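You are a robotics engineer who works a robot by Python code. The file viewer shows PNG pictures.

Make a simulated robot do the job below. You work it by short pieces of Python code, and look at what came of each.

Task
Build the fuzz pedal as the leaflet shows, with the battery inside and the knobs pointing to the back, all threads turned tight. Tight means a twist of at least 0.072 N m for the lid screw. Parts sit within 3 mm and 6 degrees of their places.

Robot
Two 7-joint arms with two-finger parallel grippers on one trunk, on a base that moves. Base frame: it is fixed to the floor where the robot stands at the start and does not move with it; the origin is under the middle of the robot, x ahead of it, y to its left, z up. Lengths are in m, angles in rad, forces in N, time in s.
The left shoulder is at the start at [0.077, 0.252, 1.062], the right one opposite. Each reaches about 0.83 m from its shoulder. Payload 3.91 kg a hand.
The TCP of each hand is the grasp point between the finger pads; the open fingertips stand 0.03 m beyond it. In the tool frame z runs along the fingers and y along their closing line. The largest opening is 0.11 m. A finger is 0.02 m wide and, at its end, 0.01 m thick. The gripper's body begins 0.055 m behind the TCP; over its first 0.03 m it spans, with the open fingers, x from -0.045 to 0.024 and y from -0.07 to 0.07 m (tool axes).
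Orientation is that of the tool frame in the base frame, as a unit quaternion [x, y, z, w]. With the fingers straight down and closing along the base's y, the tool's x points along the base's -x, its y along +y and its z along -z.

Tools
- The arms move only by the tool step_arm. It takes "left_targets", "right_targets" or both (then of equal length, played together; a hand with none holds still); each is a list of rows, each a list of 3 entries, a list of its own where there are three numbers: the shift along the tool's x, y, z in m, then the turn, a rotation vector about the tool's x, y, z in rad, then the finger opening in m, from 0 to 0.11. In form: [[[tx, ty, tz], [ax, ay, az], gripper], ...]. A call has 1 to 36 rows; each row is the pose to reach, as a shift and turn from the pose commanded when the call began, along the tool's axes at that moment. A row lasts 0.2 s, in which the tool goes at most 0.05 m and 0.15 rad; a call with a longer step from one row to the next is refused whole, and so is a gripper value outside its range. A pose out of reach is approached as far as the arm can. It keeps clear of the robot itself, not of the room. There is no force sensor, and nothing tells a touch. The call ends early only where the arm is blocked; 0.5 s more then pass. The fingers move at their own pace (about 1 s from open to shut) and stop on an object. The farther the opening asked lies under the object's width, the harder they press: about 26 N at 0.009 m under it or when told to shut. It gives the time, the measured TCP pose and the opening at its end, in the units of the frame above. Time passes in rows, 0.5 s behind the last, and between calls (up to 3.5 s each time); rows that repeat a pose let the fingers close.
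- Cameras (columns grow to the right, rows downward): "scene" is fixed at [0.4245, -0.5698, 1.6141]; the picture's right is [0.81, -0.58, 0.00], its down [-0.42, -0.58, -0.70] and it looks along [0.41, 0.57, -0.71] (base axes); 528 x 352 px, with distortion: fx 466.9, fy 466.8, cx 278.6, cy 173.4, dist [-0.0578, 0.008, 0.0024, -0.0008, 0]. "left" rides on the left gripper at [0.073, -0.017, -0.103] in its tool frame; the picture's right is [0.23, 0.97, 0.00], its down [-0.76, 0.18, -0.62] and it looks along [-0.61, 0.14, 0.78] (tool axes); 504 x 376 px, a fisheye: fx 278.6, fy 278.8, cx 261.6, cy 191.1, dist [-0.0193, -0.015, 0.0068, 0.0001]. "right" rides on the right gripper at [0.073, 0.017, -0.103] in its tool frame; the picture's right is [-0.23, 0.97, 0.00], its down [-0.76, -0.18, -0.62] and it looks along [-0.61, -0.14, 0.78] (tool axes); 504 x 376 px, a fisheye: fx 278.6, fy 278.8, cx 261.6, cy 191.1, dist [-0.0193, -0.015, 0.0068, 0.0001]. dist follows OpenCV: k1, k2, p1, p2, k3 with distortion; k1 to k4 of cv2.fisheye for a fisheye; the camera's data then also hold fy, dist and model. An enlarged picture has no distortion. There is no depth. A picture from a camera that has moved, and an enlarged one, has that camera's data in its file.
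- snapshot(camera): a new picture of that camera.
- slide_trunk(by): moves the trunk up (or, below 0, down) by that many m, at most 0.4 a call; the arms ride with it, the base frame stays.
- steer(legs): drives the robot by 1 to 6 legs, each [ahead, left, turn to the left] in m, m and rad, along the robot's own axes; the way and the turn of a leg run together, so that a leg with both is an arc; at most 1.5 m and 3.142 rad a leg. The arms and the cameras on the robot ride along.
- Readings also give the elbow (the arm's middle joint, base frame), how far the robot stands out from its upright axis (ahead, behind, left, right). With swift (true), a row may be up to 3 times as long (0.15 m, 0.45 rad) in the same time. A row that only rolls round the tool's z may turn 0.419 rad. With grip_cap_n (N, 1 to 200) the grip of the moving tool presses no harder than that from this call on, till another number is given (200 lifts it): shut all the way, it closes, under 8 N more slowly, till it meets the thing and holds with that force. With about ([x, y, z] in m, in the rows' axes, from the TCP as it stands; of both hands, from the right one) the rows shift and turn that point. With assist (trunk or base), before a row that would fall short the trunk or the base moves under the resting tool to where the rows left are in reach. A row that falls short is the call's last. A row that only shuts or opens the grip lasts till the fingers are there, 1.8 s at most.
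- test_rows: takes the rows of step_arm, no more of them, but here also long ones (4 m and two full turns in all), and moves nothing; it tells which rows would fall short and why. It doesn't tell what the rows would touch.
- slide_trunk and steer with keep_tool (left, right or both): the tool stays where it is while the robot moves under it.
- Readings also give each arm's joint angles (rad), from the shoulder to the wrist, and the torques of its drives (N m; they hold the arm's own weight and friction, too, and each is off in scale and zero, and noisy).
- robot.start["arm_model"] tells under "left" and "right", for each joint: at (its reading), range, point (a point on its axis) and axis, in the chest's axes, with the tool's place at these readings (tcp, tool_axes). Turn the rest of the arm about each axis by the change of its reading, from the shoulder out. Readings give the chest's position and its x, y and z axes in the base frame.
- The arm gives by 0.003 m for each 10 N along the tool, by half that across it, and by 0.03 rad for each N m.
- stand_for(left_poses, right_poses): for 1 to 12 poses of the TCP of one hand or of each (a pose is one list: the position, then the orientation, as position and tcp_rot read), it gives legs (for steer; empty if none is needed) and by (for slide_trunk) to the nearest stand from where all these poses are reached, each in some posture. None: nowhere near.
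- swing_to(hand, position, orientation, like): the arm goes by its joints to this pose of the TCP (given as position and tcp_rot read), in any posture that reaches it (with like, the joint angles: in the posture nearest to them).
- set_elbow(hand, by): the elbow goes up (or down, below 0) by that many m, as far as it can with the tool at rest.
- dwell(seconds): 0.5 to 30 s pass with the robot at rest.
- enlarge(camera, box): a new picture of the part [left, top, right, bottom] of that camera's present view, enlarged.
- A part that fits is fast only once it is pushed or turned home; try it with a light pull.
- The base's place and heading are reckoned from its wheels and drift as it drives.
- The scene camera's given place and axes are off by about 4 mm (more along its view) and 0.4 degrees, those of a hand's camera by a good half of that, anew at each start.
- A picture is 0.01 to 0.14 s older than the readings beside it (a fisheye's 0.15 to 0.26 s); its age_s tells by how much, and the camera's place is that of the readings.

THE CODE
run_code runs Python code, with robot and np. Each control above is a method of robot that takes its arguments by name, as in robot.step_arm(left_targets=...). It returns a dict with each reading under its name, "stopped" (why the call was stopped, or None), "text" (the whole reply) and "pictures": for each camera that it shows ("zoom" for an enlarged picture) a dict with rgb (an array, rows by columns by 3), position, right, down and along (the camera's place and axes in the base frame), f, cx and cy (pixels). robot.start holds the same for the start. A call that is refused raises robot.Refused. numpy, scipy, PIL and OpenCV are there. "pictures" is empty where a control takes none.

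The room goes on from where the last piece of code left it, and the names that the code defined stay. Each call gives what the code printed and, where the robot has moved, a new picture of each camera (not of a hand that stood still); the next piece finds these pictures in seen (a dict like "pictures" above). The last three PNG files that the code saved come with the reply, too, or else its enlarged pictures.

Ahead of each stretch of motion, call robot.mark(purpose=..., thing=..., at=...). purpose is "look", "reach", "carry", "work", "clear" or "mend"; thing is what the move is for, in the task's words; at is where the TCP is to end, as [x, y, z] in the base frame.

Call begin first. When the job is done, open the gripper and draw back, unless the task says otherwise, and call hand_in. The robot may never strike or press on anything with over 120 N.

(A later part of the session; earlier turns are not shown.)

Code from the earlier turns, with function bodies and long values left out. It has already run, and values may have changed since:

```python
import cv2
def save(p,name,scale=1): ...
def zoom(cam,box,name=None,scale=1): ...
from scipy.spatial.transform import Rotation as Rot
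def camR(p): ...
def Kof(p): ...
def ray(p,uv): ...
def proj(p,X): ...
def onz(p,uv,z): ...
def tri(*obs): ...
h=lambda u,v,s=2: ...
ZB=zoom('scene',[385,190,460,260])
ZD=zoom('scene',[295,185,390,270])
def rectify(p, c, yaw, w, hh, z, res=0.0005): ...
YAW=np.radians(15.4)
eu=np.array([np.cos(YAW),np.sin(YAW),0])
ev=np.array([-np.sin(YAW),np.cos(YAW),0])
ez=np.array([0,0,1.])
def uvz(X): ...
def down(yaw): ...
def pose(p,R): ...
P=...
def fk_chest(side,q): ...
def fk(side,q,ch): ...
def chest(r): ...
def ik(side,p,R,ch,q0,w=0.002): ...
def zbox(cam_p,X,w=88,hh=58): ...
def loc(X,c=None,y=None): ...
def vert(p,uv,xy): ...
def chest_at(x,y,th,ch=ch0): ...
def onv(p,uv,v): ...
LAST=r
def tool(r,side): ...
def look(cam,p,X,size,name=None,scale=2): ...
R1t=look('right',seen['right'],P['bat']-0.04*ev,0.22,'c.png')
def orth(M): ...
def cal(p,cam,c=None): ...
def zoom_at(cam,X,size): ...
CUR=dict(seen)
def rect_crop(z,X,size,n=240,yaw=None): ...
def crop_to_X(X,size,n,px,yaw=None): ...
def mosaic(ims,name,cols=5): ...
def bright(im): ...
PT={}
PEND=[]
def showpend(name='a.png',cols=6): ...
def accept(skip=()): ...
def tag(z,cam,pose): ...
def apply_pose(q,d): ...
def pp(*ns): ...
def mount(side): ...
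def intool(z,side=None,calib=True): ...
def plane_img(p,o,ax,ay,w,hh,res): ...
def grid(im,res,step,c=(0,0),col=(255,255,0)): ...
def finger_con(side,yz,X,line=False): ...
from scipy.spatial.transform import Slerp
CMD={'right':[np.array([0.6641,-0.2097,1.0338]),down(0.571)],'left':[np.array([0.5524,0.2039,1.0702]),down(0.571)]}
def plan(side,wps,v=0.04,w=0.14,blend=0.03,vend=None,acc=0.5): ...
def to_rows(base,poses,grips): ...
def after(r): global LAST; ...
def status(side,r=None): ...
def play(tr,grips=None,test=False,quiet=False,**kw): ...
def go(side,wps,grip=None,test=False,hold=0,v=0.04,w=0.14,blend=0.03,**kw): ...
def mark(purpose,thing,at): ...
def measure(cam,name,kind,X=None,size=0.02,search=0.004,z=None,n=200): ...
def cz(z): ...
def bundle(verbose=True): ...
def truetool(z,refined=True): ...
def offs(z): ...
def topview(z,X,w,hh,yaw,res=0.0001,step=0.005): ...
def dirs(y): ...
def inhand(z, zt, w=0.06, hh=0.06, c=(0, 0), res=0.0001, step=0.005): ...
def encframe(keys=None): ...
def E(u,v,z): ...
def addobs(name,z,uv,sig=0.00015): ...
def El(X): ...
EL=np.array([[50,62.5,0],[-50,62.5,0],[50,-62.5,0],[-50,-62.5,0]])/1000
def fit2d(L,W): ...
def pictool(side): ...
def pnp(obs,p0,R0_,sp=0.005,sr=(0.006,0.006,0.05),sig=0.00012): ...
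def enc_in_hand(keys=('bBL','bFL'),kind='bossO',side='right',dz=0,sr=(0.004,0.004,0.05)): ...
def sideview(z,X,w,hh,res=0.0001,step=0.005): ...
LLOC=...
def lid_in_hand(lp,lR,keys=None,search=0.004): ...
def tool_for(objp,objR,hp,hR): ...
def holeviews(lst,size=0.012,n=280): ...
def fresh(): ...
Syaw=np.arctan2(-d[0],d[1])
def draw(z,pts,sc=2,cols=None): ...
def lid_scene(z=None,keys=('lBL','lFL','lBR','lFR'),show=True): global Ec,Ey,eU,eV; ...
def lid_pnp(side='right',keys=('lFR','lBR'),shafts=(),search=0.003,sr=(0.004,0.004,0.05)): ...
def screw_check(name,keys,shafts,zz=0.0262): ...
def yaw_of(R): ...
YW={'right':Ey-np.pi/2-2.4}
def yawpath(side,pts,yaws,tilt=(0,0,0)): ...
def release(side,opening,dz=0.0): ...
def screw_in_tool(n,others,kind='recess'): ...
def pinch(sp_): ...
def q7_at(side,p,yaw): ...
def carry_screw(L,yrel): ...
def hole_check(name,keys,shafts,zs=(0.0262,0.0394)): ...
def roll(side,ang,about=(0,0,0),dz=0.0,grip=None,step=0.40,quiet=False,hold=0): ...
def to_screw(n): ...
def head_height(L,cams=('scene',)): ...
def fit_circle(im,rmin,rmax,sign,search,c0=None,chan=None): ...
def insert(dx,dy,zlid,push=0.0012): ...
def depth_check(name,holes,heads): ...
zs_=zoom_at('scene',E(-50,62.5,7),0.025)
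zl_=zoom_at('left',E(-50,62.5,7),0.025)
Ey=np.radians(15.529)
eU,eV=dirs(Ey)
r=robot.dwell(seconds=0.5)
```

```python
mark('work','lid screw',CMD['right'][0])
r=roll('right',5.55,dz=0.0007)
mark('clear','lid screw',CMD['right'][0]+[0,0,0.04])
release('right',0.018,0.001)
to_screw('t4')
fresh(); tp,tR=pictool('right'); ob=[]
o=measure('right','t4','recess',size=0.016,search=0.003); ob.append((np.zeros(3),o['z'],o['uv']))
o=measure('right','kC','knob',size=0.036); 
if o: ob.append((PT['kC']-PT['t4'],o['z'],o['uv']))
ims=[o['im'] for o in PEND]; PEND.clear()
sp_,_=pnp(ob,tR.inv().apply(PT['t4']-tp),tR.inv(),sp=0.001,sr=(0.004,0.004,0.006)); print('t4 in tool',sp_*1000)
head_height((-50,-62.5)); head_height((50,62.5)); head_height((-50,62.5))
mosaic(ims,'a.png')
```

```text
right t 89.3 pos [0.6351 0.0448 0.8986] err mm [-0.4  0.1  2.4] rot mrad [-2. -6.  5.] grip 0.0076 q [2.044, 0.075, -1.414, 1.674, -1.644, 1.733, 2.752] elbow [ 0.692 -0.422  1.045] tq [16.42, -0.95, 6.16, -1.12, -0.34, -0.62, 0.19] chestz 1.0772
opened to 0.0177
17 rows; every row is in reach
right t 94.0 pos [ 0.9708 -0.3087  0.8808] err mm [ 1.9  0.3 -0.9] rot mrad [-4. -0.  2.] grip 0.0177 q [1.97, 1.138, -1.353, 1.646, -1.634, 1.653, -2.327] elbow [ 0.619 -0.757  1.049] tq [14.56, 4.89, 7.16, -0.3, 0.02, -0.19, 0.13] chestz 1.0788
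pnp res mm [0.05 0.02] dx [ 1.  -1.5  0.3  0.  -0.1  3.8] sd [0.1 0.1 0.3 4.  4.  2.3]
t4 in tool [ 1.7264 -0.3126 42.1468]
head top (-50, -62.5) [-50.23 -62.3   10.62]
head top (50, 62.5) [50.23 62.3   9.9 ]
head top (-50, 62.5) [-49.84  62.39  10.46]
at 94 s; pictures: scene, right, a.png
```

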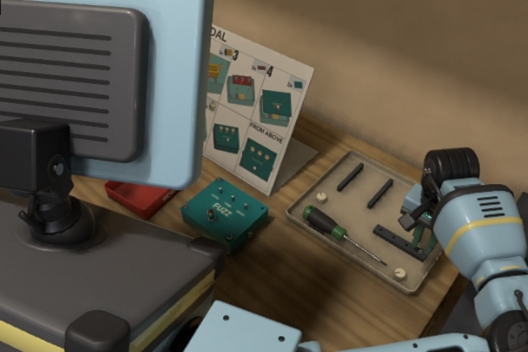

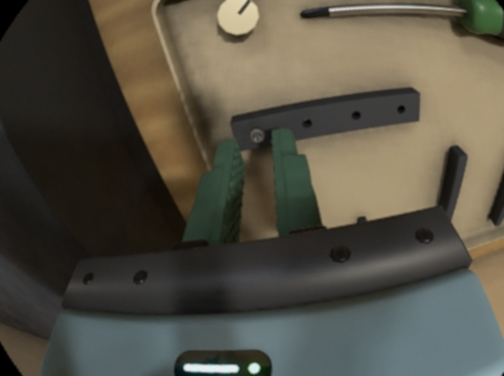

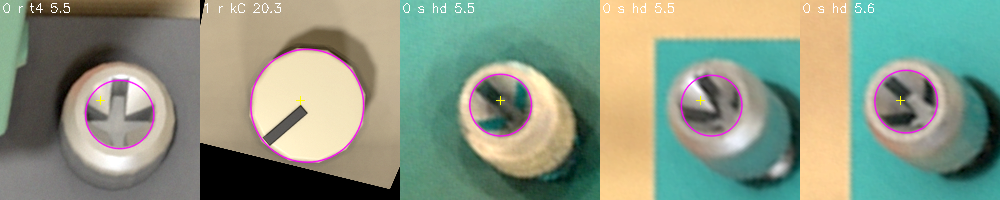

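```python
z=zoom_at('right',PT['t4']-0.012*ev,0.06)
save(np.hstack([topview(z,PT['t4'],0.08,0.06,Syaw,0.00015),topview(ZB,PT['t4'],0.08,0.06,Syaw,0.00015)]),'a.png')
```

```text
at 94 s; pictures: a.png
```

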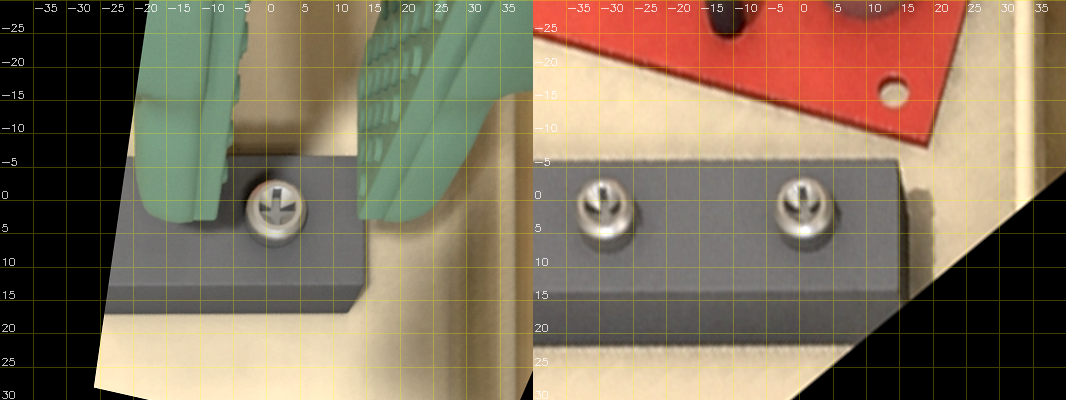

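```python
pinch(sp_)
```

```text
right t 95.5 pos [ 0.9687 -0.3083  0.8659] err mm [1.4 1.5 0.5] rot mrad [-6.  1.  4.] grip 0.008 q [1.939, 1.141, -1.36, 1.651, -1.648, 1.618, -2.327] elbow [ 0.618 -0.753  1.045] tq [14.43, 4.83, 7.14, -0.23, 0.06, -0.1, 0.12] chestz 1.0788
at 96 s; pictures: scene, right, a.png
```

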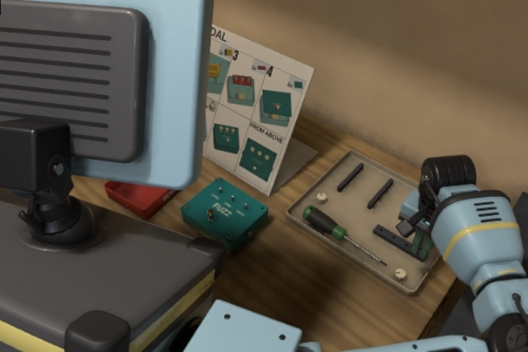

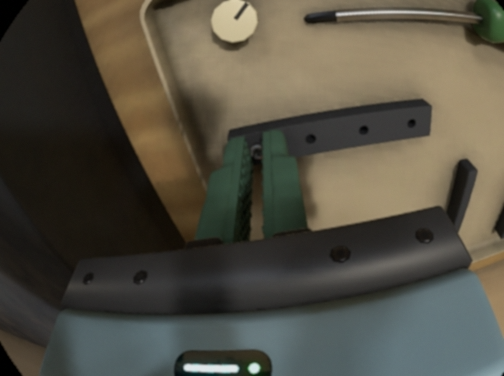

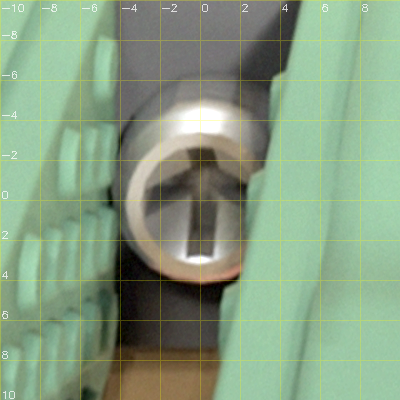

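```python
def carry_screw(L,yrel):
    p0=CMD['right'][0]; y0=YW['right']; y1=Ey+yrel
    hov=E(*L,3+48)-np.array([0.0003,0.0,0])
    mark('carry','lid screw',E(*L,36))
    pts=[p0+[0,0,0.03],p0+[0,0,0.075]-0.04*eu+0.03*ev,hov+[0,0,0.035]-0.02*ev,hov]
    ys=[y0,y0+0.15*(y1-y0),y1,y1]
    wps=yawpath('right',pts,ys)
    r=go('right',wps,test=True,blend=0.02)
    if 'every row' in r['text']: go('right',wps,blend=0.02,hold=3); YW['right']=y1
carry_screw((50,-62.5),np.radians(72))
hole=depth_check('lBR',['lBR'],{'lFR':10.3})
```

```text
14 rows; every row is in reach
right t 99.0 pos [ 0.7653 -0.0498  0.9116] err mm [-0.   0.2 -0. ] rot mrad [-3.  0. -2.] grip 0.0079 q [2.059, 0.475, -1.374, 1.792, -1.595, 1.747, -2.787] elbow [ 0.708 -0.556  1.047] tq [18.72, -0.02, 7.13, -0.53, 0.09, -0.09, 0.09] chestz 1.0751
pnp res mm [0. 0.] dx [ 0.6  0.3 -0.4 -0.1  0.2  2.9] sd [0.1 0.1 0.4 3.9 4.  2.5]
hole in tool [-0.5959  0.4794 46.9698]
at 99 s; pictures: scene, right, b.png
```

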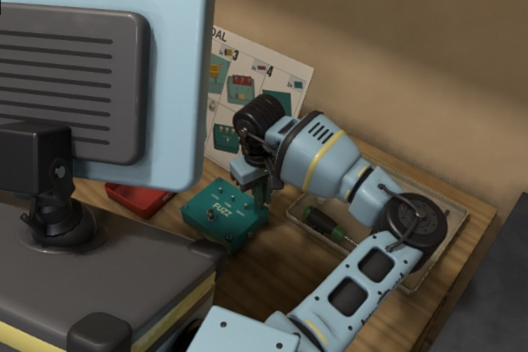

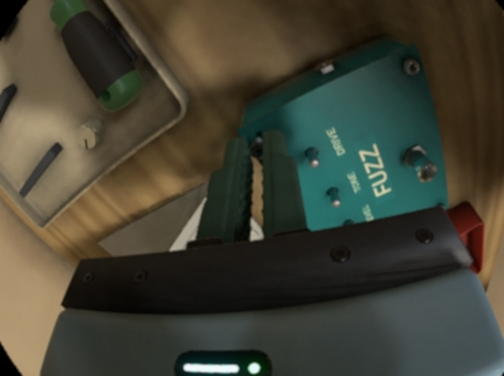

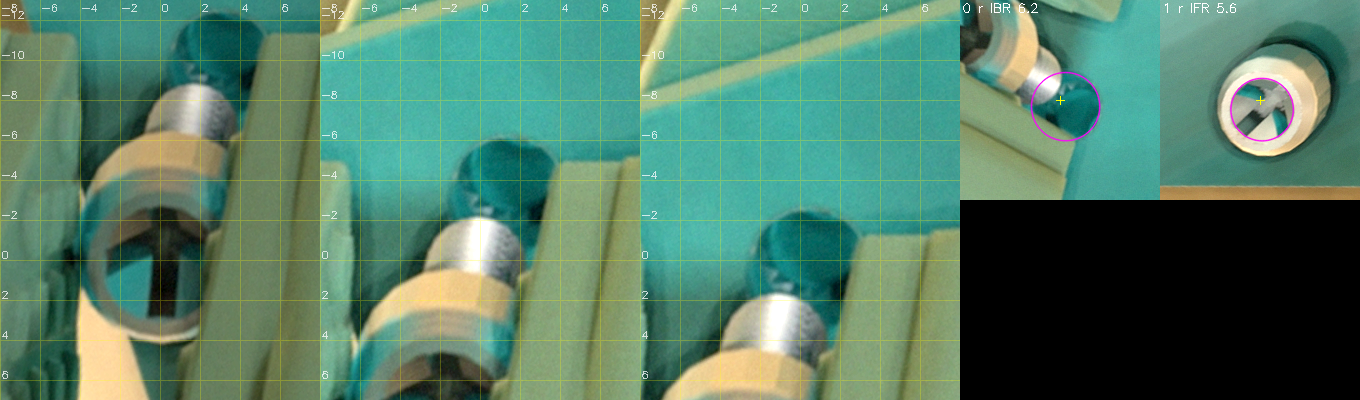

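```python
def insert(dx,dy,zlid,push=0.0012):
    tp,tR=pictool('right'); p0,R0c=CMD['right']; p1=p0+tR.apply([dx,dy,0])*[1,1,0]; D=zlid-0.0335+push
    ds=[0.0015,0.004]+list(np.linspace(0.004,D,4)[1:])
    play({'right':[(p1-[0,0,d],R0c) for d in ds+[D]*3]})
insert(-0.0003,0.0006,0.0470)
hole=depth_check('lBR',[],{'lFR':10.3})
```

```text
right t 100.7 pos [ 0.7653 -0.049   0.8971] err mm [0.6 0.7 0.2] rot mrad [-3.  3. -2.] grip 0.0079 q [2.039, 0.476, -1.388, 1.794, -1.618, 1.726, -2.791] elbow [ 0.705 -0.554  1.042] tq [18.4, 0.82, 6.99, -0.44, -0.02, 0.16, 0.04] chestz 1.0751
pnp res mm [0.] dx [-0.2  0.6 -0.4 -0.   0.1  1.2] sd [0.6 1.1 1.7 4.  4.  9.5]
hole in tool [-0.2393  0.3503 33.779 ]
at 101 s; pictures: scene, right, b.png
```

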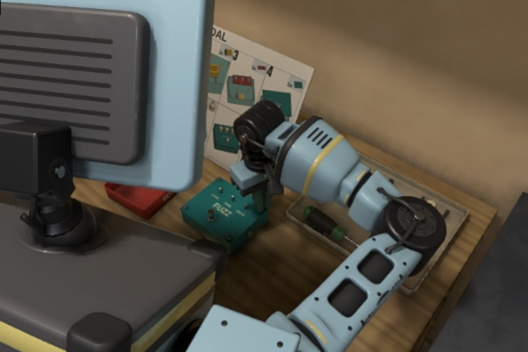

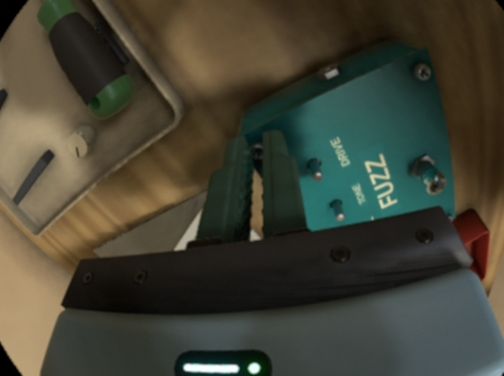

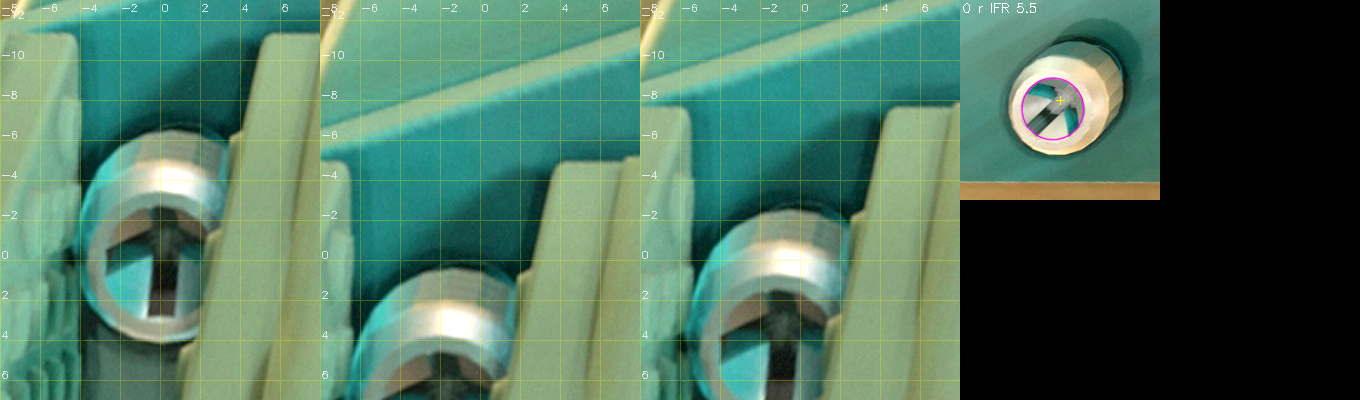

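```python
zdr=zoom_at('right',P['handle']+[0.003,-0.01,-0.008],0.13)
mark('work','lid screw',CMD['right'][0])
r=roll('right',5.55,dz=0.0014)
Dc=np.array([0.872,-0.19,0.840]); Dy=np.radians(13)
tag(R1t,'right',1)
save(np.vstack([topview(ZD,Dc,0.24,0.06,Dy,0.0002,0.01),topview(zdr,Dc,0.24,0.06,Dy,0.0002,0.01),topview(R1t,Dc,0.24,0.06,Dy,0.0002,0.01)]),'a.png')
```

```text
right t 104.1 pos [ 0.7653 -0.049   0.8978] err mm [0.6 0.7 2.3] rot mrad [4. 0. 1.] grip 0.0079 q [1.995, 0.475, -1.346, 1.798, -1.653, 1.752, 2.754] elbow [ 0.703 -0.554  1.034] tq [16.22, -0.01, 5.88, 0.65, 0.2, -0.26, 0.17] chestz 1.078
at 104 s; pictures: scene, right, a.png
```

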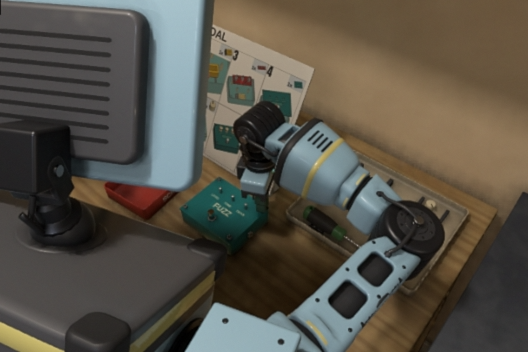

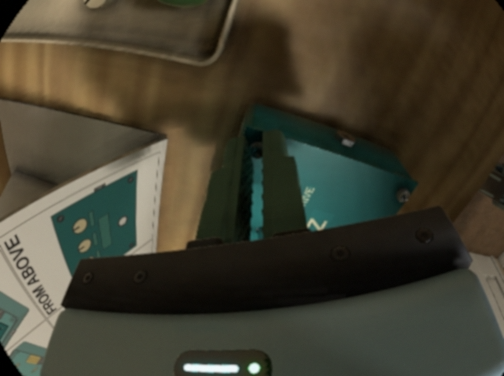

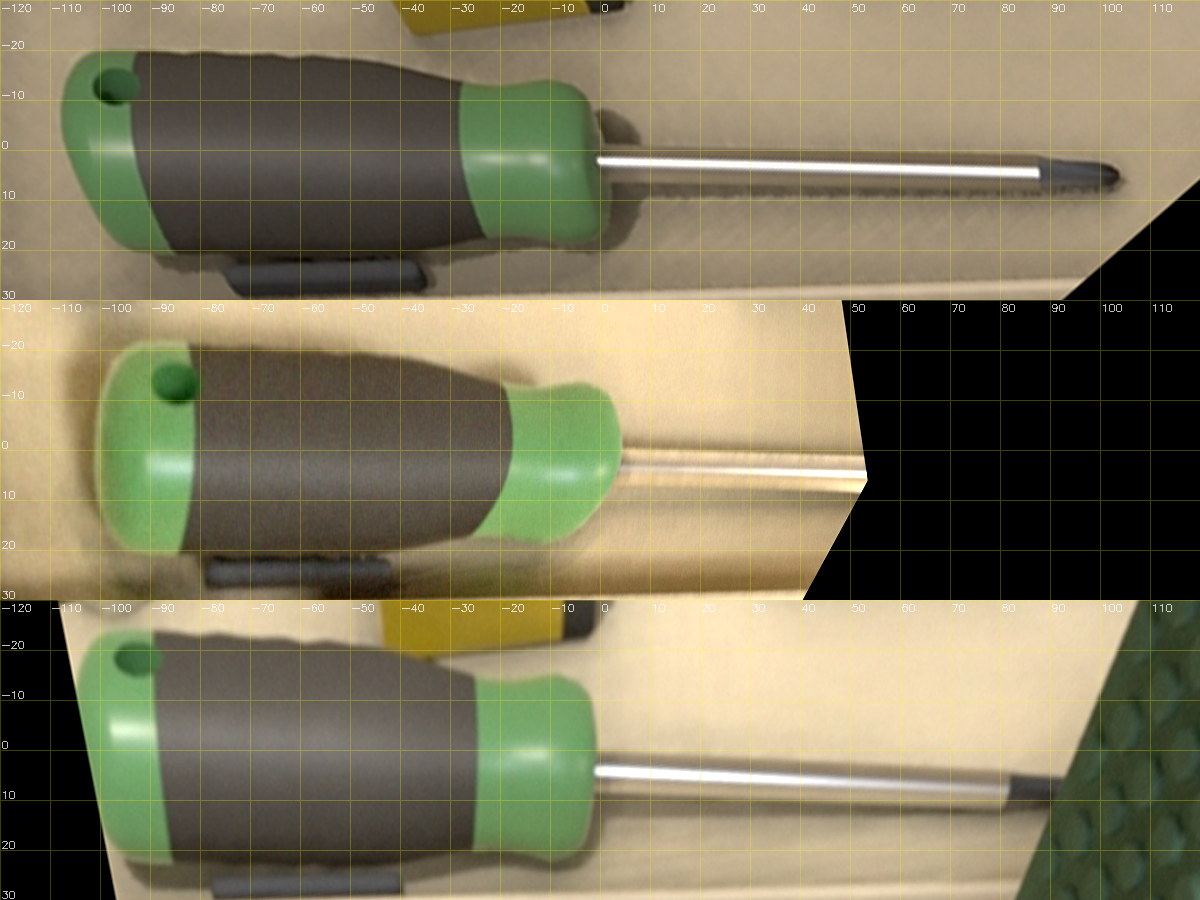

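```python
ch=chest(LAST); qR=np.array([1.95,0.75,-1.3,1.77,-1.65,1.7,-0.27]); qL=np.array(LAST['left_joint angles'])
def frame(x,z): x=np.array(x,float); z=np.array(z,float); x/=np.linalg.norm(x); z/=np.linalg.norm(z); return Rot.from_matrix(np.stack([x,np.cross(z,x),z],1))
def handover(Pg,alpha,psi,camside=1):
    fu,fv=dirs(YAW+psi); a=-np.sin(alpha)*fv-np.cos(alpha)*ez      # butt -> tip
    zr=np.cos(alpha)*fv-np.sin(alpha)*ez
    RR=frame(-a,zr); pR=Pg-0.022*zr
    RL=frame(-camside*fu,a); pL=Pg-0.058*a
    return (pR,RR),(pL,RL)
for al,ps_,pg in [(45,15,(0.66,-0.27,1.03)),(40,15,(0.68,-0.28,1.02)),(50,15,(0.68,-0.28,1.02)),(35,15,(0.68,-0.27,1.02))]:
    Pg=pg[0]*eu+pg[1]*ev+pg[2]*ez; (pR,RR),(pL,RL)=handover(Pg,np.radians(al),np.radians(ps_))
    q,e,er=ik('right',pR,RR,ch,qR); print(al,'R',q.round(2),round(e,4),round(er,3),uvz(fk('right',q,ch)[2][3]))
    q,e,er=ik('left',pL,RL,ch,qL); print(al,'L',q.round(2),round(e,4),round(er,3),uvz(fk('left',q,ch)[2][3]))
for tl,ps_ in [(60,0),(55,0),(60,15),(65,15)]:
    t=np.radians(tl); fu,fv=dirs(Ey+np.radians(ps_)); zr=np.sin(t)*fv-np.cos(t)*ez; xr=np.cos(t)*fv+np.sin(t)*ez
    p=E(-5,-58,3)-0.03*zr+0.01*xr; q,e,er=ik('right',p,frame(xr,zr),ch,qR); print(tl,ps_,'hold',q.round(2),round(e,4),round(er,3),uvz(fk('right',q,ch)[2][3]))
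for L in EL*1000:
    q,e,er=ik('left',E(L[0],L[1],182),down(Ey),ch,qL); print('L',L,q.round(2),round(e,4),round(er,3))
```

```text
45 R [ 1.89  0.86 -0.89  2.14 -1.24  1.31 -0.24] 0.0 0.0 [ 0.6676 -0.6822  1.0292]
45 L [ 2.06  0.39 -1.06  1.92 -1.41  1.27 -1.63] 0.0 0.0 [0.4984 0.1458 1.0603]
40 R [ 1.79  0.92 -0.86  2.1  -1.2   1.24 -0.38] 0.0 0.0 [ 0.6537 -0.7018  1.0136]
40 L [ 2.1   0.3  -1.1   1.8  -1.42  1.33 -1.66] 0.0 0.0 [0.5142 0.121  1.0731]
50 R [ 1.92  0.85 -0.93  2.07 -1.25  1.39 -0.29] 0.0 0.0 [ 0.6699 -0.6791  1.0352]
50 L [ 1.98  0.38 -1.05  1.89 -1.45  1.19 -1.7 ] 0.0 0.0 [0.4987 0.1431 1.0365]
35 R [ 1.73  0.91 -0.83  2.11 -1.2   1.16 -0.41] 0.0 0.0 [ 0.6508 -0.7017  1.    ]
35 L [ 2.15  0.28 -1.12  1.76 -1.39  1.4  -1.66] 0.0 0.0 [0.5168 0.115  1.0891]
60 0 hold [ 1.45  1.01 -1.1   2.28 -1.76  0.66 -0.17] 0.0 0.0 [ 0.6104 -0.734   0.9539]
55 0 hold [ 1.5   0.98 -1.1   2.28 -1.79  0.78 -0.1 ] 0.0 0.0 [ 0.6204 -0.7232  0.956 ]
60 15 hold [ 1.41  0.93 -0.98  2.11 -1.35  0.87 -0.68] 0.0 0.0 [ 0.6171 -0.7139  0.9347]
65 15 hold [ 1.31  0.92 -0.9   2.1  -1.28  0.83 -0.79] 0.0 0.0 [ 0.6049 -0.7177  0.9192]
L [50.  62.5  0. ] [ 2.31  0.2  -1.33  1.38 -1.44  1.88 -2.22] 0.0 0.0
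L [-50.   62.5   0. ] [ 2.3   0.36 -1.26  1.82 -1.31  1.88 -1.92] 0.0 0.0
L [ 50.  -62.5   0. ] [ 2.35 -0.11 -1.35  1.18 -1.43  1.84 -2.11] 0.0 0.0
L [-50.  -62.5   0. ] [ 2.35  0.03 -1.3   1.64 -1.32  1.83 -1.76] 0.0 0.0
at 104 s; pictures: none, as the robot has not moved
```

```python
a,b=cz(ZD),cz(R1t)
root,e1=tri((a,h(539,425)),(b,h(568,282))); dk,e2=tri((a,h(836,627)),(b,h(194,235))); print(root,e1,dk,e2)
ax=(dk-root)/np.linalg.norm(dk-root); Dy=np.arctan2(ax[0],-ax[1]); print('axis',ax,np.degrees(Dy),np.linalg.norm(dk-root))
Du,Dv=dirs(Dy); neck=root-0.017*ax; print(neck)
mark('clear','lid screw',CMD['right'][0]+[0,0,0.04])
release('right',0.032,0.001)
p0=CMD['right'][0]; y0=YW['right']; y1=Dy-np.pi/2; hov=np.r_[neck[:2],0.90]
mark('reach','screwdriver',neck+[0,0,0.025])
wps=yawpath('right',[p0+[0,0,0.04],(p0+hov)/2*[1,1,0]+[0,0,0.95]-0.01*eu-0.02*ev,hov+[0,0,0.025],hov],[y0+0.08*(y1-y0),y0+0.6*(y1-y0),y1,y1])
r=go('right',wps,test=True,w=0.28,blend=0.02)
if 'every row' in r['text']: go('right',wps,w=0.28,blend=0.02,hold=3,swift=True); YW['right']=y1
fresh(); zd1=zoom_at('right',neck+0.02*Dv,0.13)
save(np.vstack([topview(zd1,neck,0.2,0.08,Dy,0.0002,0.005),topview(ZD,neck,0.2,0.08,Dy,0.0002,0.005)]),'a.png')
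```

```text
[ 0.8724 -0.1891  0.8351] [0.0, 0.0] [ 0.8936 -0.2725  0.829 ] [0.0003, 0.0003]
axis [ 0.2458 -0.9667 -0.0708] 14.267254114905443 0.08628978901079709
[ 0.8682 -0.1727  0.8363]
opened to 0.0321
13 rows; every row is in reach
right t 108.1 pos [ 0.8682 -0.1716  0.9004] err mm [-0.   1.1  0.4] rot mrad [ 1.  4. -1.] grip 0.0321 q [1.997, 0.853, -1.332, 1.827, -1.616, 1.73, -0.288] elbow [ 0.669 -0.676  1.045] tq [17.26, 1.37, 6.8, -0.35, 0.14, -0.08, 0.13] chestz 1.0787
at 108 s; pictures: scene, right, a.png
```

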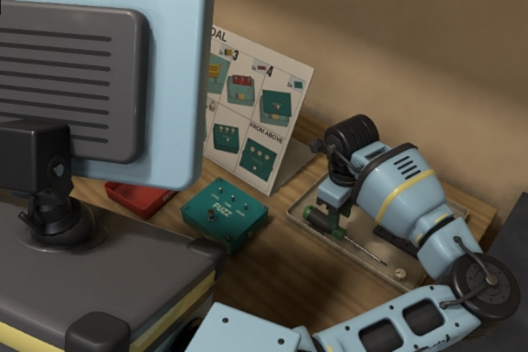

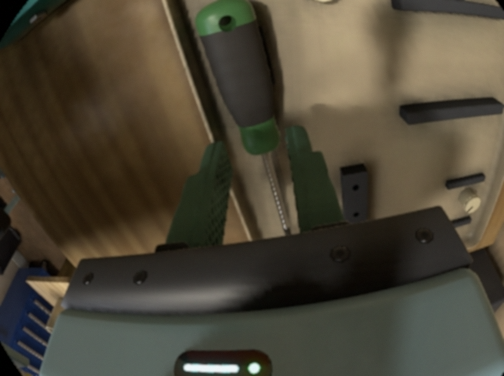

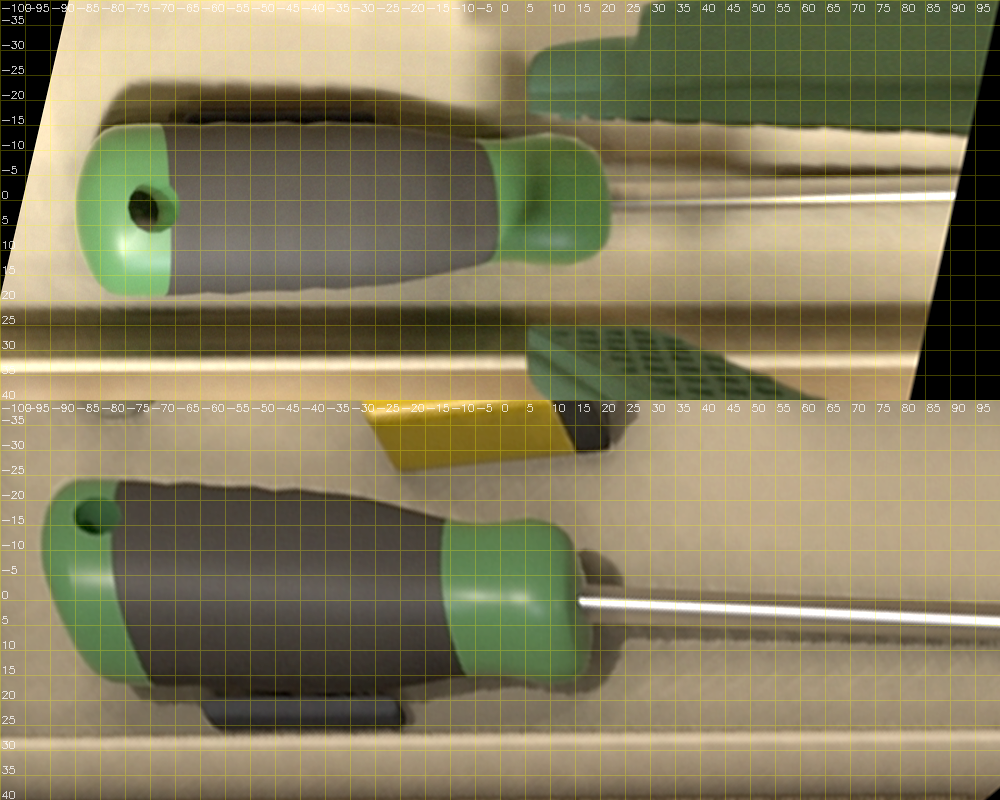

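```python
tp,tR=pictool('right'); Dp=tp-CMD['right'][0]; print(Dp*1000,(tR*CMD['right'][1].inv()).as_rotvec()*1000)
g=np.r_[neck[:2],0.861]-0.0015*Dv+0.0008*Du-Dp
Rg=Rot.from_rotvec([0,-0.003,0.0226])*CMD['right'][1]; YW['right']+=0.0226
ps=plan('right',[(g+[0,0,0.015],Rg),(g,Rg)],v=0.018,blend=0.005)
r=play({'right':ps+[ps[-1]]*3},{'right':[0.032]*(len(ps)+1)+[0.0]})
PICK=[CMD['right'][0].copy(),CMD['right'][1]]; PICKYW=YW['right']
fresh(); zd2=zoom_at('right',neck+0.02*Dv,0.13); zd2s=zoom_at('scene',neck-0.01*Dv,0.16)
save(inhand(zd2,0.023,0.06,0.2,c=(0.0,0),res=0.0002),'a.png'); save(bright(zd2s['rgb']),'b.png',1.5)
```

```text
[1.0724 1.6209 0.348 ] [ 0.6274  3.8255 -0.3102]
right t 110.1 pos [ 0.8692 -0.1744  0.8599] err mm [ 0.9  1.2 -0.8] rot mrad [3. 1. 2.] grip 0.0265 q [1.923, 0.871, -1.358, 1.841, -1.684, 1.655, -0.319] elbow [ 0.67  -0.683  1.027] tq [17.3, 0.67, 7.02, 0.27, 0.04, -0.19, 0.1] chestz 1.0787
at 110 s; pictures: scene, right, a.png, b.png
```

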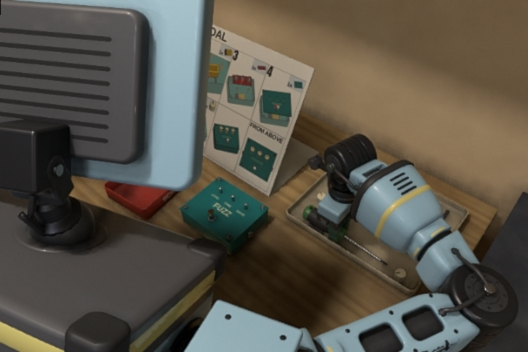

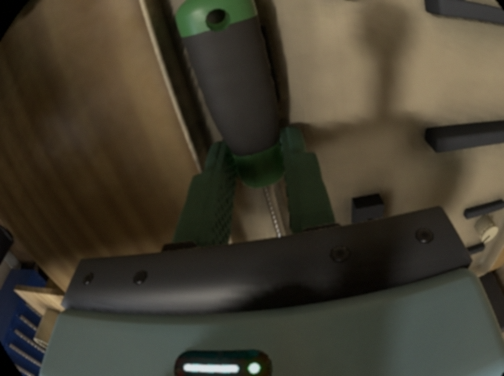

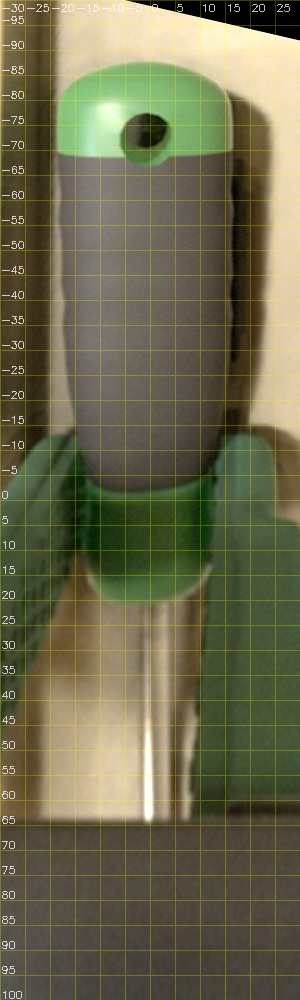

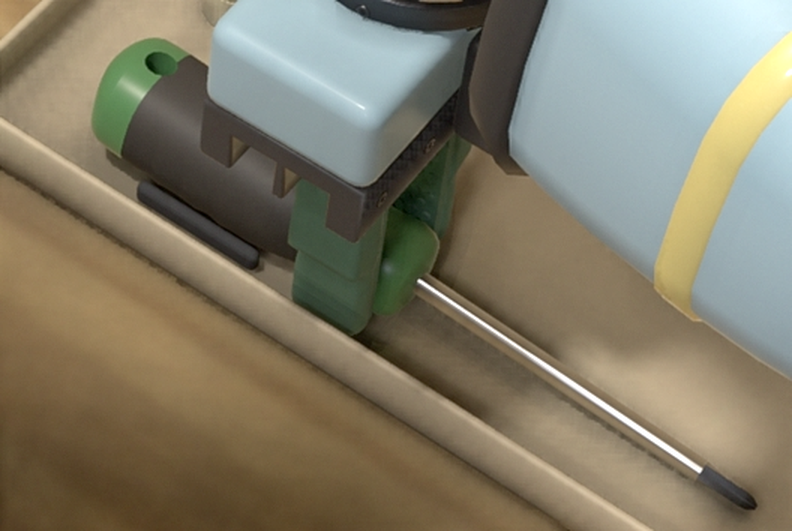

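```python
aR=np.array([-0.9975,0.004,0.071]); aR/=np.linalg.norm(aR); nR=np.array([0,-0.0003,0.0245])
Pg=0.66*eu-0.27*ev+1.03*ez; al=np.radians(45); fu,fv=dirs(YAW+np.radians(15)); aW=-np.sin(al)*fv-np.cos(al)*ez
def align(a_t,y_t,a_w,y_w):
    def M(a,y): y=y-a*(a@y); y/=np.linalg.norm(y); return np.stack([a,y,np.cross(a,y)],1)
    return Rot.from_matrix(M(np.array(a_w),np.array(y_w,float))@M(np.array(a_t),np.array(y_t,float)).T)
RR=align(aR,[0,1,0],aW,fu); pR=Pg-RR.apply(nR)
RL=frame(-fu,aW); pL=Pg-0.056*aW; preL=pL-0.08*aW
p0,R0c=CMD['right']
mid=Slerp([0,1],Rot.concatenate([R0c,RR]))
psR=plan('right',[(p0+[0,0,0.06],R0c),(p0*0.5+pR*0.5+[0,0,0.04],mid(0.5)),(pR,RR)],v=0.03,blend=0.025)
psL=plan('left',[(preL-0.03*aW,RL),(preL,RL)],v=0.03,blend=0.02)
psL=[tuple(CMD['left'])]*max(0,len(psR)-len(psL))+psL
r=play({'right':psR,'left':psL},{'left':0.056},test=True)
r2=robot.test_rows(right_targets=to_rows(CMD['right'],[(pR,RR)]*2,[0,0]),left_targets=to_rows(CMD['left'],[(preL,RL),(pL,RL)],[0.056]*2)); print(r2['text'])
if 'every row' in r['text']:
    mark('carry','screwdriver',pR)
    play({'right':psR+[psR[-1]]*3,'left':psL},{'left':0.056})
```

```text
12 rows; every row is in reach
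every row is in reach
right t 113.2 pos [ 0.7171 -0.0999  1.0477] err mm [ 0.7 -1.2 -0.8] rot mrad [ 2. -2. -5.] grip 0.0265 q [2.032, 0.859, -0.998, 2.117, -1.201, 1.326, -0.22] elbow [ 0.67  -0.681  1.052] tq [15.93, -0.44, 6.12, -2.68, 0.26, -1.15, 0.07] chestz 1.0698
left t 113.2 pos [ 0.6603 -0.0017  1.126 ] err mm [ 1.   0.4 -0.2] rot mrad [ 1. -3.  5.] grip 0.0565 q [2.292, 0.552, -1.124, 1.883, -1.129, 1.244, -1.738] elbow [0.458 0.184 1.116] tq [12.51, -1.88, 10.73, -0.1, 0.11, -0.66, 0.24] chestz 1.0698
at 113 s; pictures: scene, right, left
```

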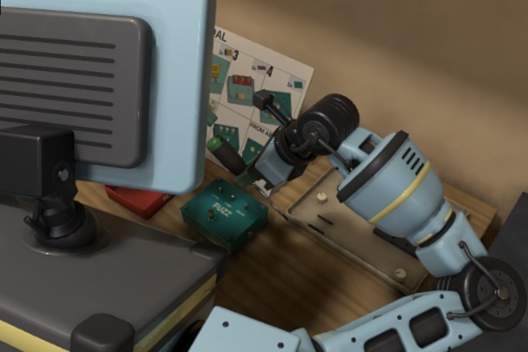

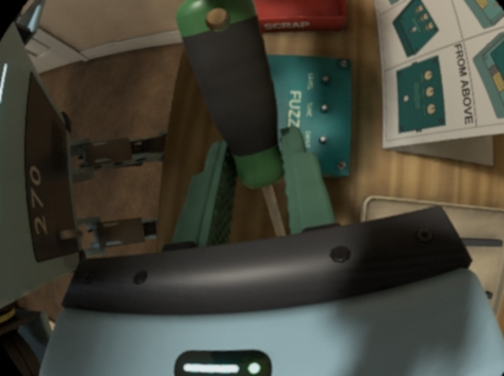

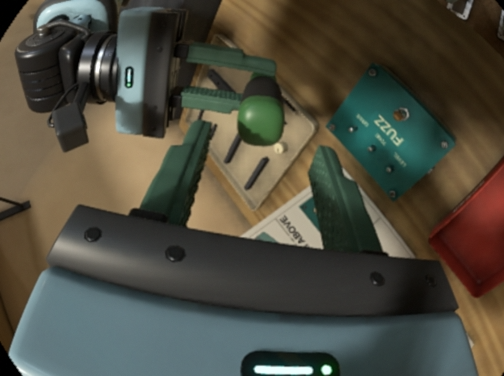

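```python
fresh()
HZ={'lFR':10.4,'lBL':9.85,'lFL':9.9,'lBR':9.9}
def pedal_pnp(side,heads,search=0.004,sr=(0.005,0.005,0.01),extra=()):
    tp,tR=pictool(side); ob=[]
    for n in heads:
        o=measure(side,n,'recess',X=E(*(LLOC[n]*1000+[0,0,HZ[n]])),size=0.02,search=search)
        if o: ob.append((LLOC[n]+[0,0,HZ[n]/1000],o['z'],o['uv']))
    return pnp(ob+list(extra),tR.inv().apply(E(0,0,0)-tp),tR.inv()*Rot.from_euler('z',Ey),sr=sr,sp=0.002)
epL,eRL=pedal_pnp('left',['lFR','lBL','lFL','lBR']); epR,eRR=pedal_pnp('right',['lBL','lBR'])
showpend(); PEND.clear()
def r2l(x): return epL+eRL.apply(eRR.inv().apply(np.array(x)-epR))
tpL,tRL=pictool('left'); tpR,tRR=pictool('right')
def r2l0(x): return tRL.inv().apply(tpR+tRR.apply(x)-tpL)
for s in [-0.086,0,0.117]: print(s,r2l(nR+s*aR)*1000,r2l0(nR+s*aR)*1000)
zl_=zoom_at('left',Pg-0.03*aW,0.12)
save(grid(bright(plane_img(intool(zl_),[0,0,0.15],[0,1,0],[0,0,-1],0.12,0.24,0.0003)),0.0003,0.01,(0,-0.15)),'b.png')
im=cv2.resize(bright(zl_['rgb']),None,fx=1.5,fy=1.5)
for s,rr in [(-0.078,0.0165),(-0.04,0.016),(0.009,0.0128),(0.117,0.001)]:
    c=r2l0(nR+s*aR); pts=[c+rr*np.array([np.cos(t),np.sin(t),0]) for t in np.linspace(0,6.283,30)]
    cv2.polylines(im,[np.round((proj(intool(zl_),pts)+0.5)*1.5*16).astype(np.int32)],False,(255,0,255),1,cv2.LINE_AA,4)
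save(im,'c.png')
```

```text
pnp res mm [0.07 0.02 0.04 0.08] dx [ 0.3  0.9 -1.1 -1.5  3.6  0.6] sd [0.1 0.2 0.3 3.  2.4 2.1]
pnp res mm [0.01 0.01] dx [ 0.2  1.3 -1.5 -1.3  0.8  2.9] sd [0.4 0.2 0.6 4.4 4.9 4.4]
-0.086 [ 2.3767  0.9134 49.7018] [ 1.0546 -1.3141 50.4492]
0 [  2.9092   1.3112 135.6993] [  1.5162  -0.9794 136.4473]
0.117 [  3.6336   1.8524 252.6958] [  2.1441  -0.5239 253.4447]
at 113 s; pictures: a.png, b.png, c.png
```

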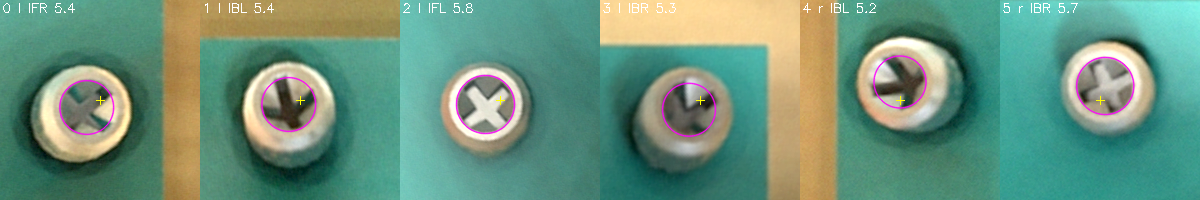

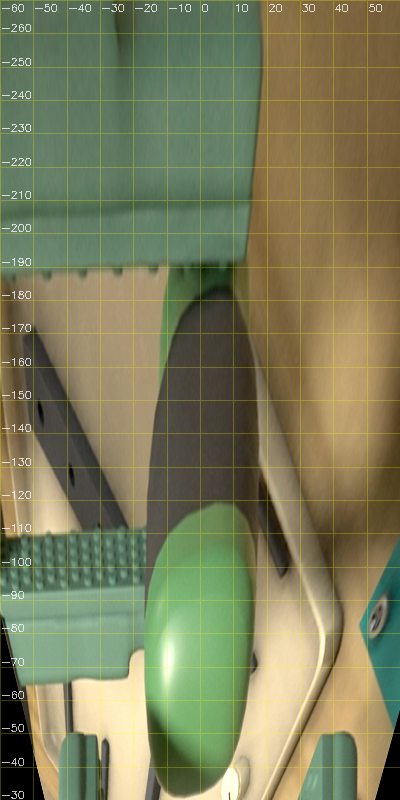

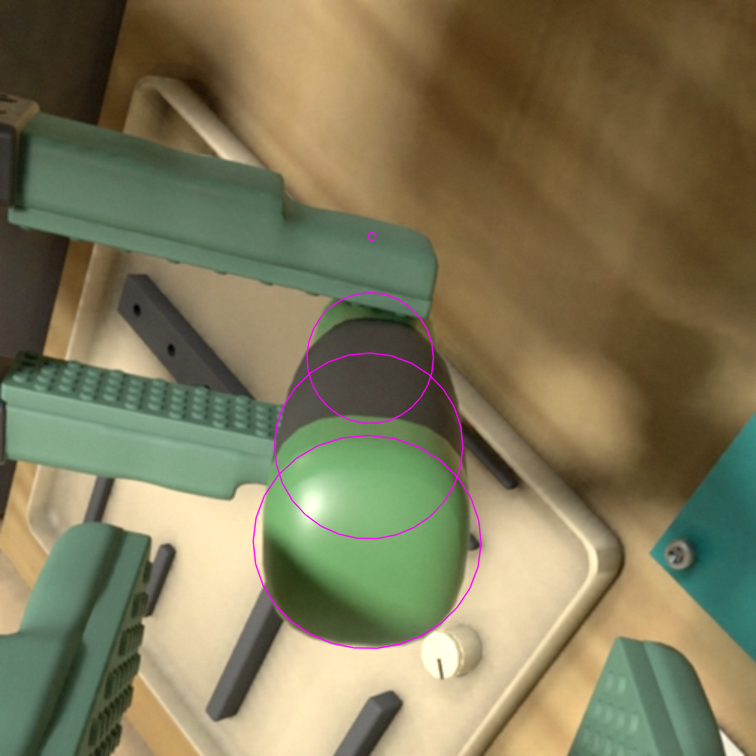

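```python
p0,R0c=CMD['left']; g=p0+R0c.apply([0.0016,-0.0011,0.080]); Rg=R0c*Rot.from_rotvec([-0.004,0.005,0])
mark('reach','screwdriver',g)
ps=plan('left',[(g,Rg)],v=0.025)
r=play({'left':ps+[ps[-1]]*3},{'left':[0.056]*(len(ps)+1)+[0.0]}); status('right')
HAND={'left':[CMD['left'][0].copy(),CMD['left'][1]],'right':[CMD['right'][0].copy(),CMD['right'][1]]}
```

```text
left t 115.6 pos [ 0.6878 -0.0536  1.0711] err mm [ 0.8 -1.2  0.7] rot mrad [ 4.  0. -0.] grip 0.029 q [2.229, 0.429, -1.218, 1.901, -1.283, 1.134, -1.667] elbow [0.489 0.156 1.101] tq [13.35, -2.62, 11.56, 0.69, 0.08, -0.9, 0.24] chestz 1.0698
right t 115.6 pos [ 0.7173 -0.1001  1.048 ] err mm [ 0.9 -1.4 -0.5] rot mrad [ 3. -3. -6.] grip 0.0265 q [2.032, 0.859, -0.998, 2.117, -1.201, 1.326, -0.22] elbow [ 0.671 -0.681  1.049] tq [15.19, 0.18, 6.39, -2.44, 0.25, -1.2, 0.11] chestz 1.0698
at 116 s; pictures: scene, left
```

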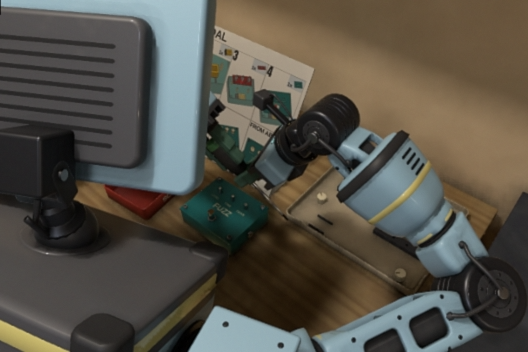

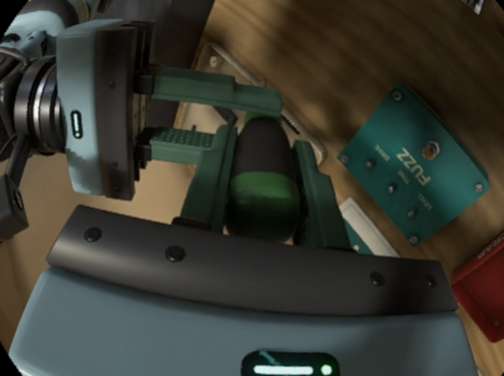

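```python
t=np.radians(60); zr=np.sin(t)*eV-np.cos(t)*ez; xr=np.cos(t)*eV+np.sin(t)*ez; RH=frame(xr,zr)
pH=E(-3,-54,3)-0.0305*zr+0.00975*xr
TIP=np.array([0,0,0.173])
yL=Ey+np.radians(58); tL=E(-50,-62.5,10.4+16)+[0,0,0.173]
pR0,RR0=CMD['right']; back=pR0+RR0.apply([0,0,-0.075])
psR=plan('right',[(back,RR0),(0.685*eu-0.385*ev+1.0*ez,Slerp([0,1],Rot.concatenate([RR0,RH]))(0.8)),(pH+[0,0,0.025]-0.02*eV,RH),(pH+[0,0,0.012],RH)],v=0.025,blend=0.02)
pL0,RL0=CMD['left']
psL=plan('left',[((pL0+tL)/2+[0,0,0.015],Slerp([0,1],Rot.concatenate([RL0,down(yL)]))(0.6)),(tL,down(yL))],v=0.03,w=0.13,blend=0.015)
psL=[tuple(CMD['left'])]*4+psL
print(len(psR),len(psL))
# clearance check between shaft, left body and right fingers / camera
def segd(a0,a1,b0,b1):
    A=np.linspace(a0,a1,25); Bq=np.linspace(b0,b1,25); return np.linalg.norm(A[:,None]-Bq[None],axis=2).min()
for i in range(max(len(psR),len(psL))):
    pr_,Rr=psR[min(i,len(psR)-1)]; pl_,Rl=psL[min(i,len(psL)-1)]
    cam=pr_+Rr.apply([0.075,0.017,-0.105]); c=Rl.inv().apply(cam-pl_); dbody=np.linalg.norm(np.maximum(0,np.array([max(-0.045-c[0],c[0]-0.095),abs(c[1])-0.07,max(c[2]+0.055,-0.25-c[2])])))
    print(i,round(segd(pl_,pl_+Rl.apply(TIP),pr_+Rr.apply([0,0,-0.06]),pr_+Rr.apply([0,0,0.03])),3),round(dbody,3),round((pl_+Rl.apply(TIP))[2],3),end=' | ')
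r=play({'right':psR,'left':psL},{'right':0.045},test=True)
```

```text
16 15
0 0.003 0.065 0.948 | 1 0.021 0.083 0.948 | 2 0.045 0.106 0.948 | 3 0.064 0.13 0.948 | 4 0.058 0.137 0.945 | 5 0.057 0.144 0.939 | 6 0.06 0.151 0.931 | 7 0.065 0.158 0.925 | 8 0.057 0.145 0.92 | 9 0.047 0.128 0.915 | 10 0.042 0.111 0.906 | 11 0.041 0.099 0.897 | 12 0.042 0.095 0.891 | 13 0.045 0.096 0.888 | 14 0.047 0.098 0.887 | 15 0.047 0.1 0.887 | 16 rows; every row is in reach
at 116 s; pictures: scene
```

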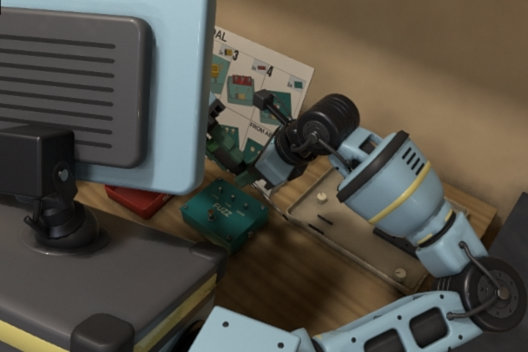

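```python
mark('clear','screwdriver',back)
release('right',0.045)
mark('carry','screwdriver',tL)
r=play({'right':psR+[psR[-1]]*3,'left':psL},{'right':[0.045]*3+[0.022]}); YW['left']=yL
```

```text
opened to 0.0451
STOPPED: stopped in row 7 (right hand): the arm was blocked; the commanded pose is now the measured one
time_s: 118.8
left_position: [0.6866, -0.0524, 1.0707]
left_tcp_rot: [-0.263, 0.894, -0.35, 0.092]
left_grip_width: 0.029
left_joint angles: [2.253, 0.417, -1.232, 1.897, -1.29, 1.159, -1.606]
left_joint torques: [12.7, -1.1, 11.61, 0.21, 0.04, -0.82, 0.29]
left_elbow: [0.432, 0.2767, 1.1068]
right_position: [0.7538, -0.148, 1.0728]
right_tcp_rot: [0.486, 0.782, 0.212, -0.329]
right_grip_width: 0.0222
right_joint angles: [1.97, 1.042, -0.876, 2.103, -1.086, 1.321, -0.33]
right_joint torques: [14.22, 0.68, 6.01, -2.68, 0.18, -1.14, 0.07]
right_elbow: [0.8074, -0.537, 1.0492]
left joints allow a
right t 118.8 pos [ 0.7538 -0.148   1.0728] err mm [ 35.8 -71.2 173.5] rot mrad [-224.  -97.  180.] grip 0.0222 q [1.97, 1.042, -0.876, 2.103, -1.086, 1.321, -0.33] elbow [ 0.636 -0.732  1.049] tq [14.22, 0.68, 6.01, -2.68, 0.18, -1.14, 0.07] chestz 1.0699
left t 118.8 pos [ 0.6866 -0.0524  1.0707] err mm [17.3 24.4 10.7] rot mrad [-471. -592. -678.] grip 0.029 q [2.253, 0.417, -1.232, 1.897, -1.29, 1.159, -1.606] elbow [0.49  0.152 1.107] tq [12.7, -1.1, 11.61, 0.21, 0.04, -0.82, 0.29] chestz 1.0699
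at 119 s; pictures: scene, right
```

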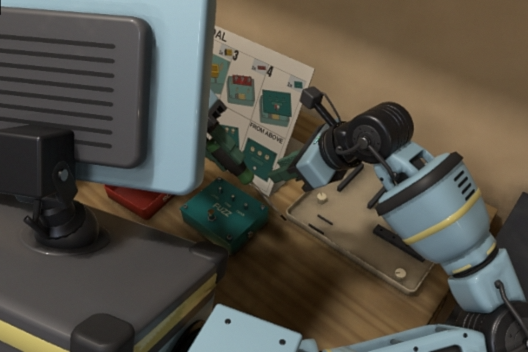

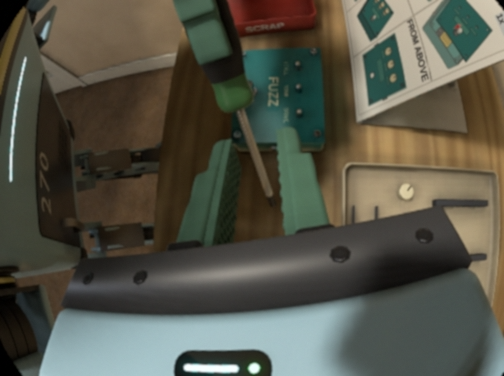

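```python
fresh(); tpL,tRL=pictool('left'); X=tpL+tRL.apply([0,0,0.173])
ZT_={c:zoom_at(c,X-[0,0,0.004],0.045) for c in ['left','right','scene']}
save(np.hstack([bright(ZT_['left']['rgb']),bright(ZT_['right']['rgb'])]),'a.png'); save(bright(ZT_['scene']['rgb']),'b.png',1.5)
```

```text
at 119 s; pictures: a.png, b.png
```

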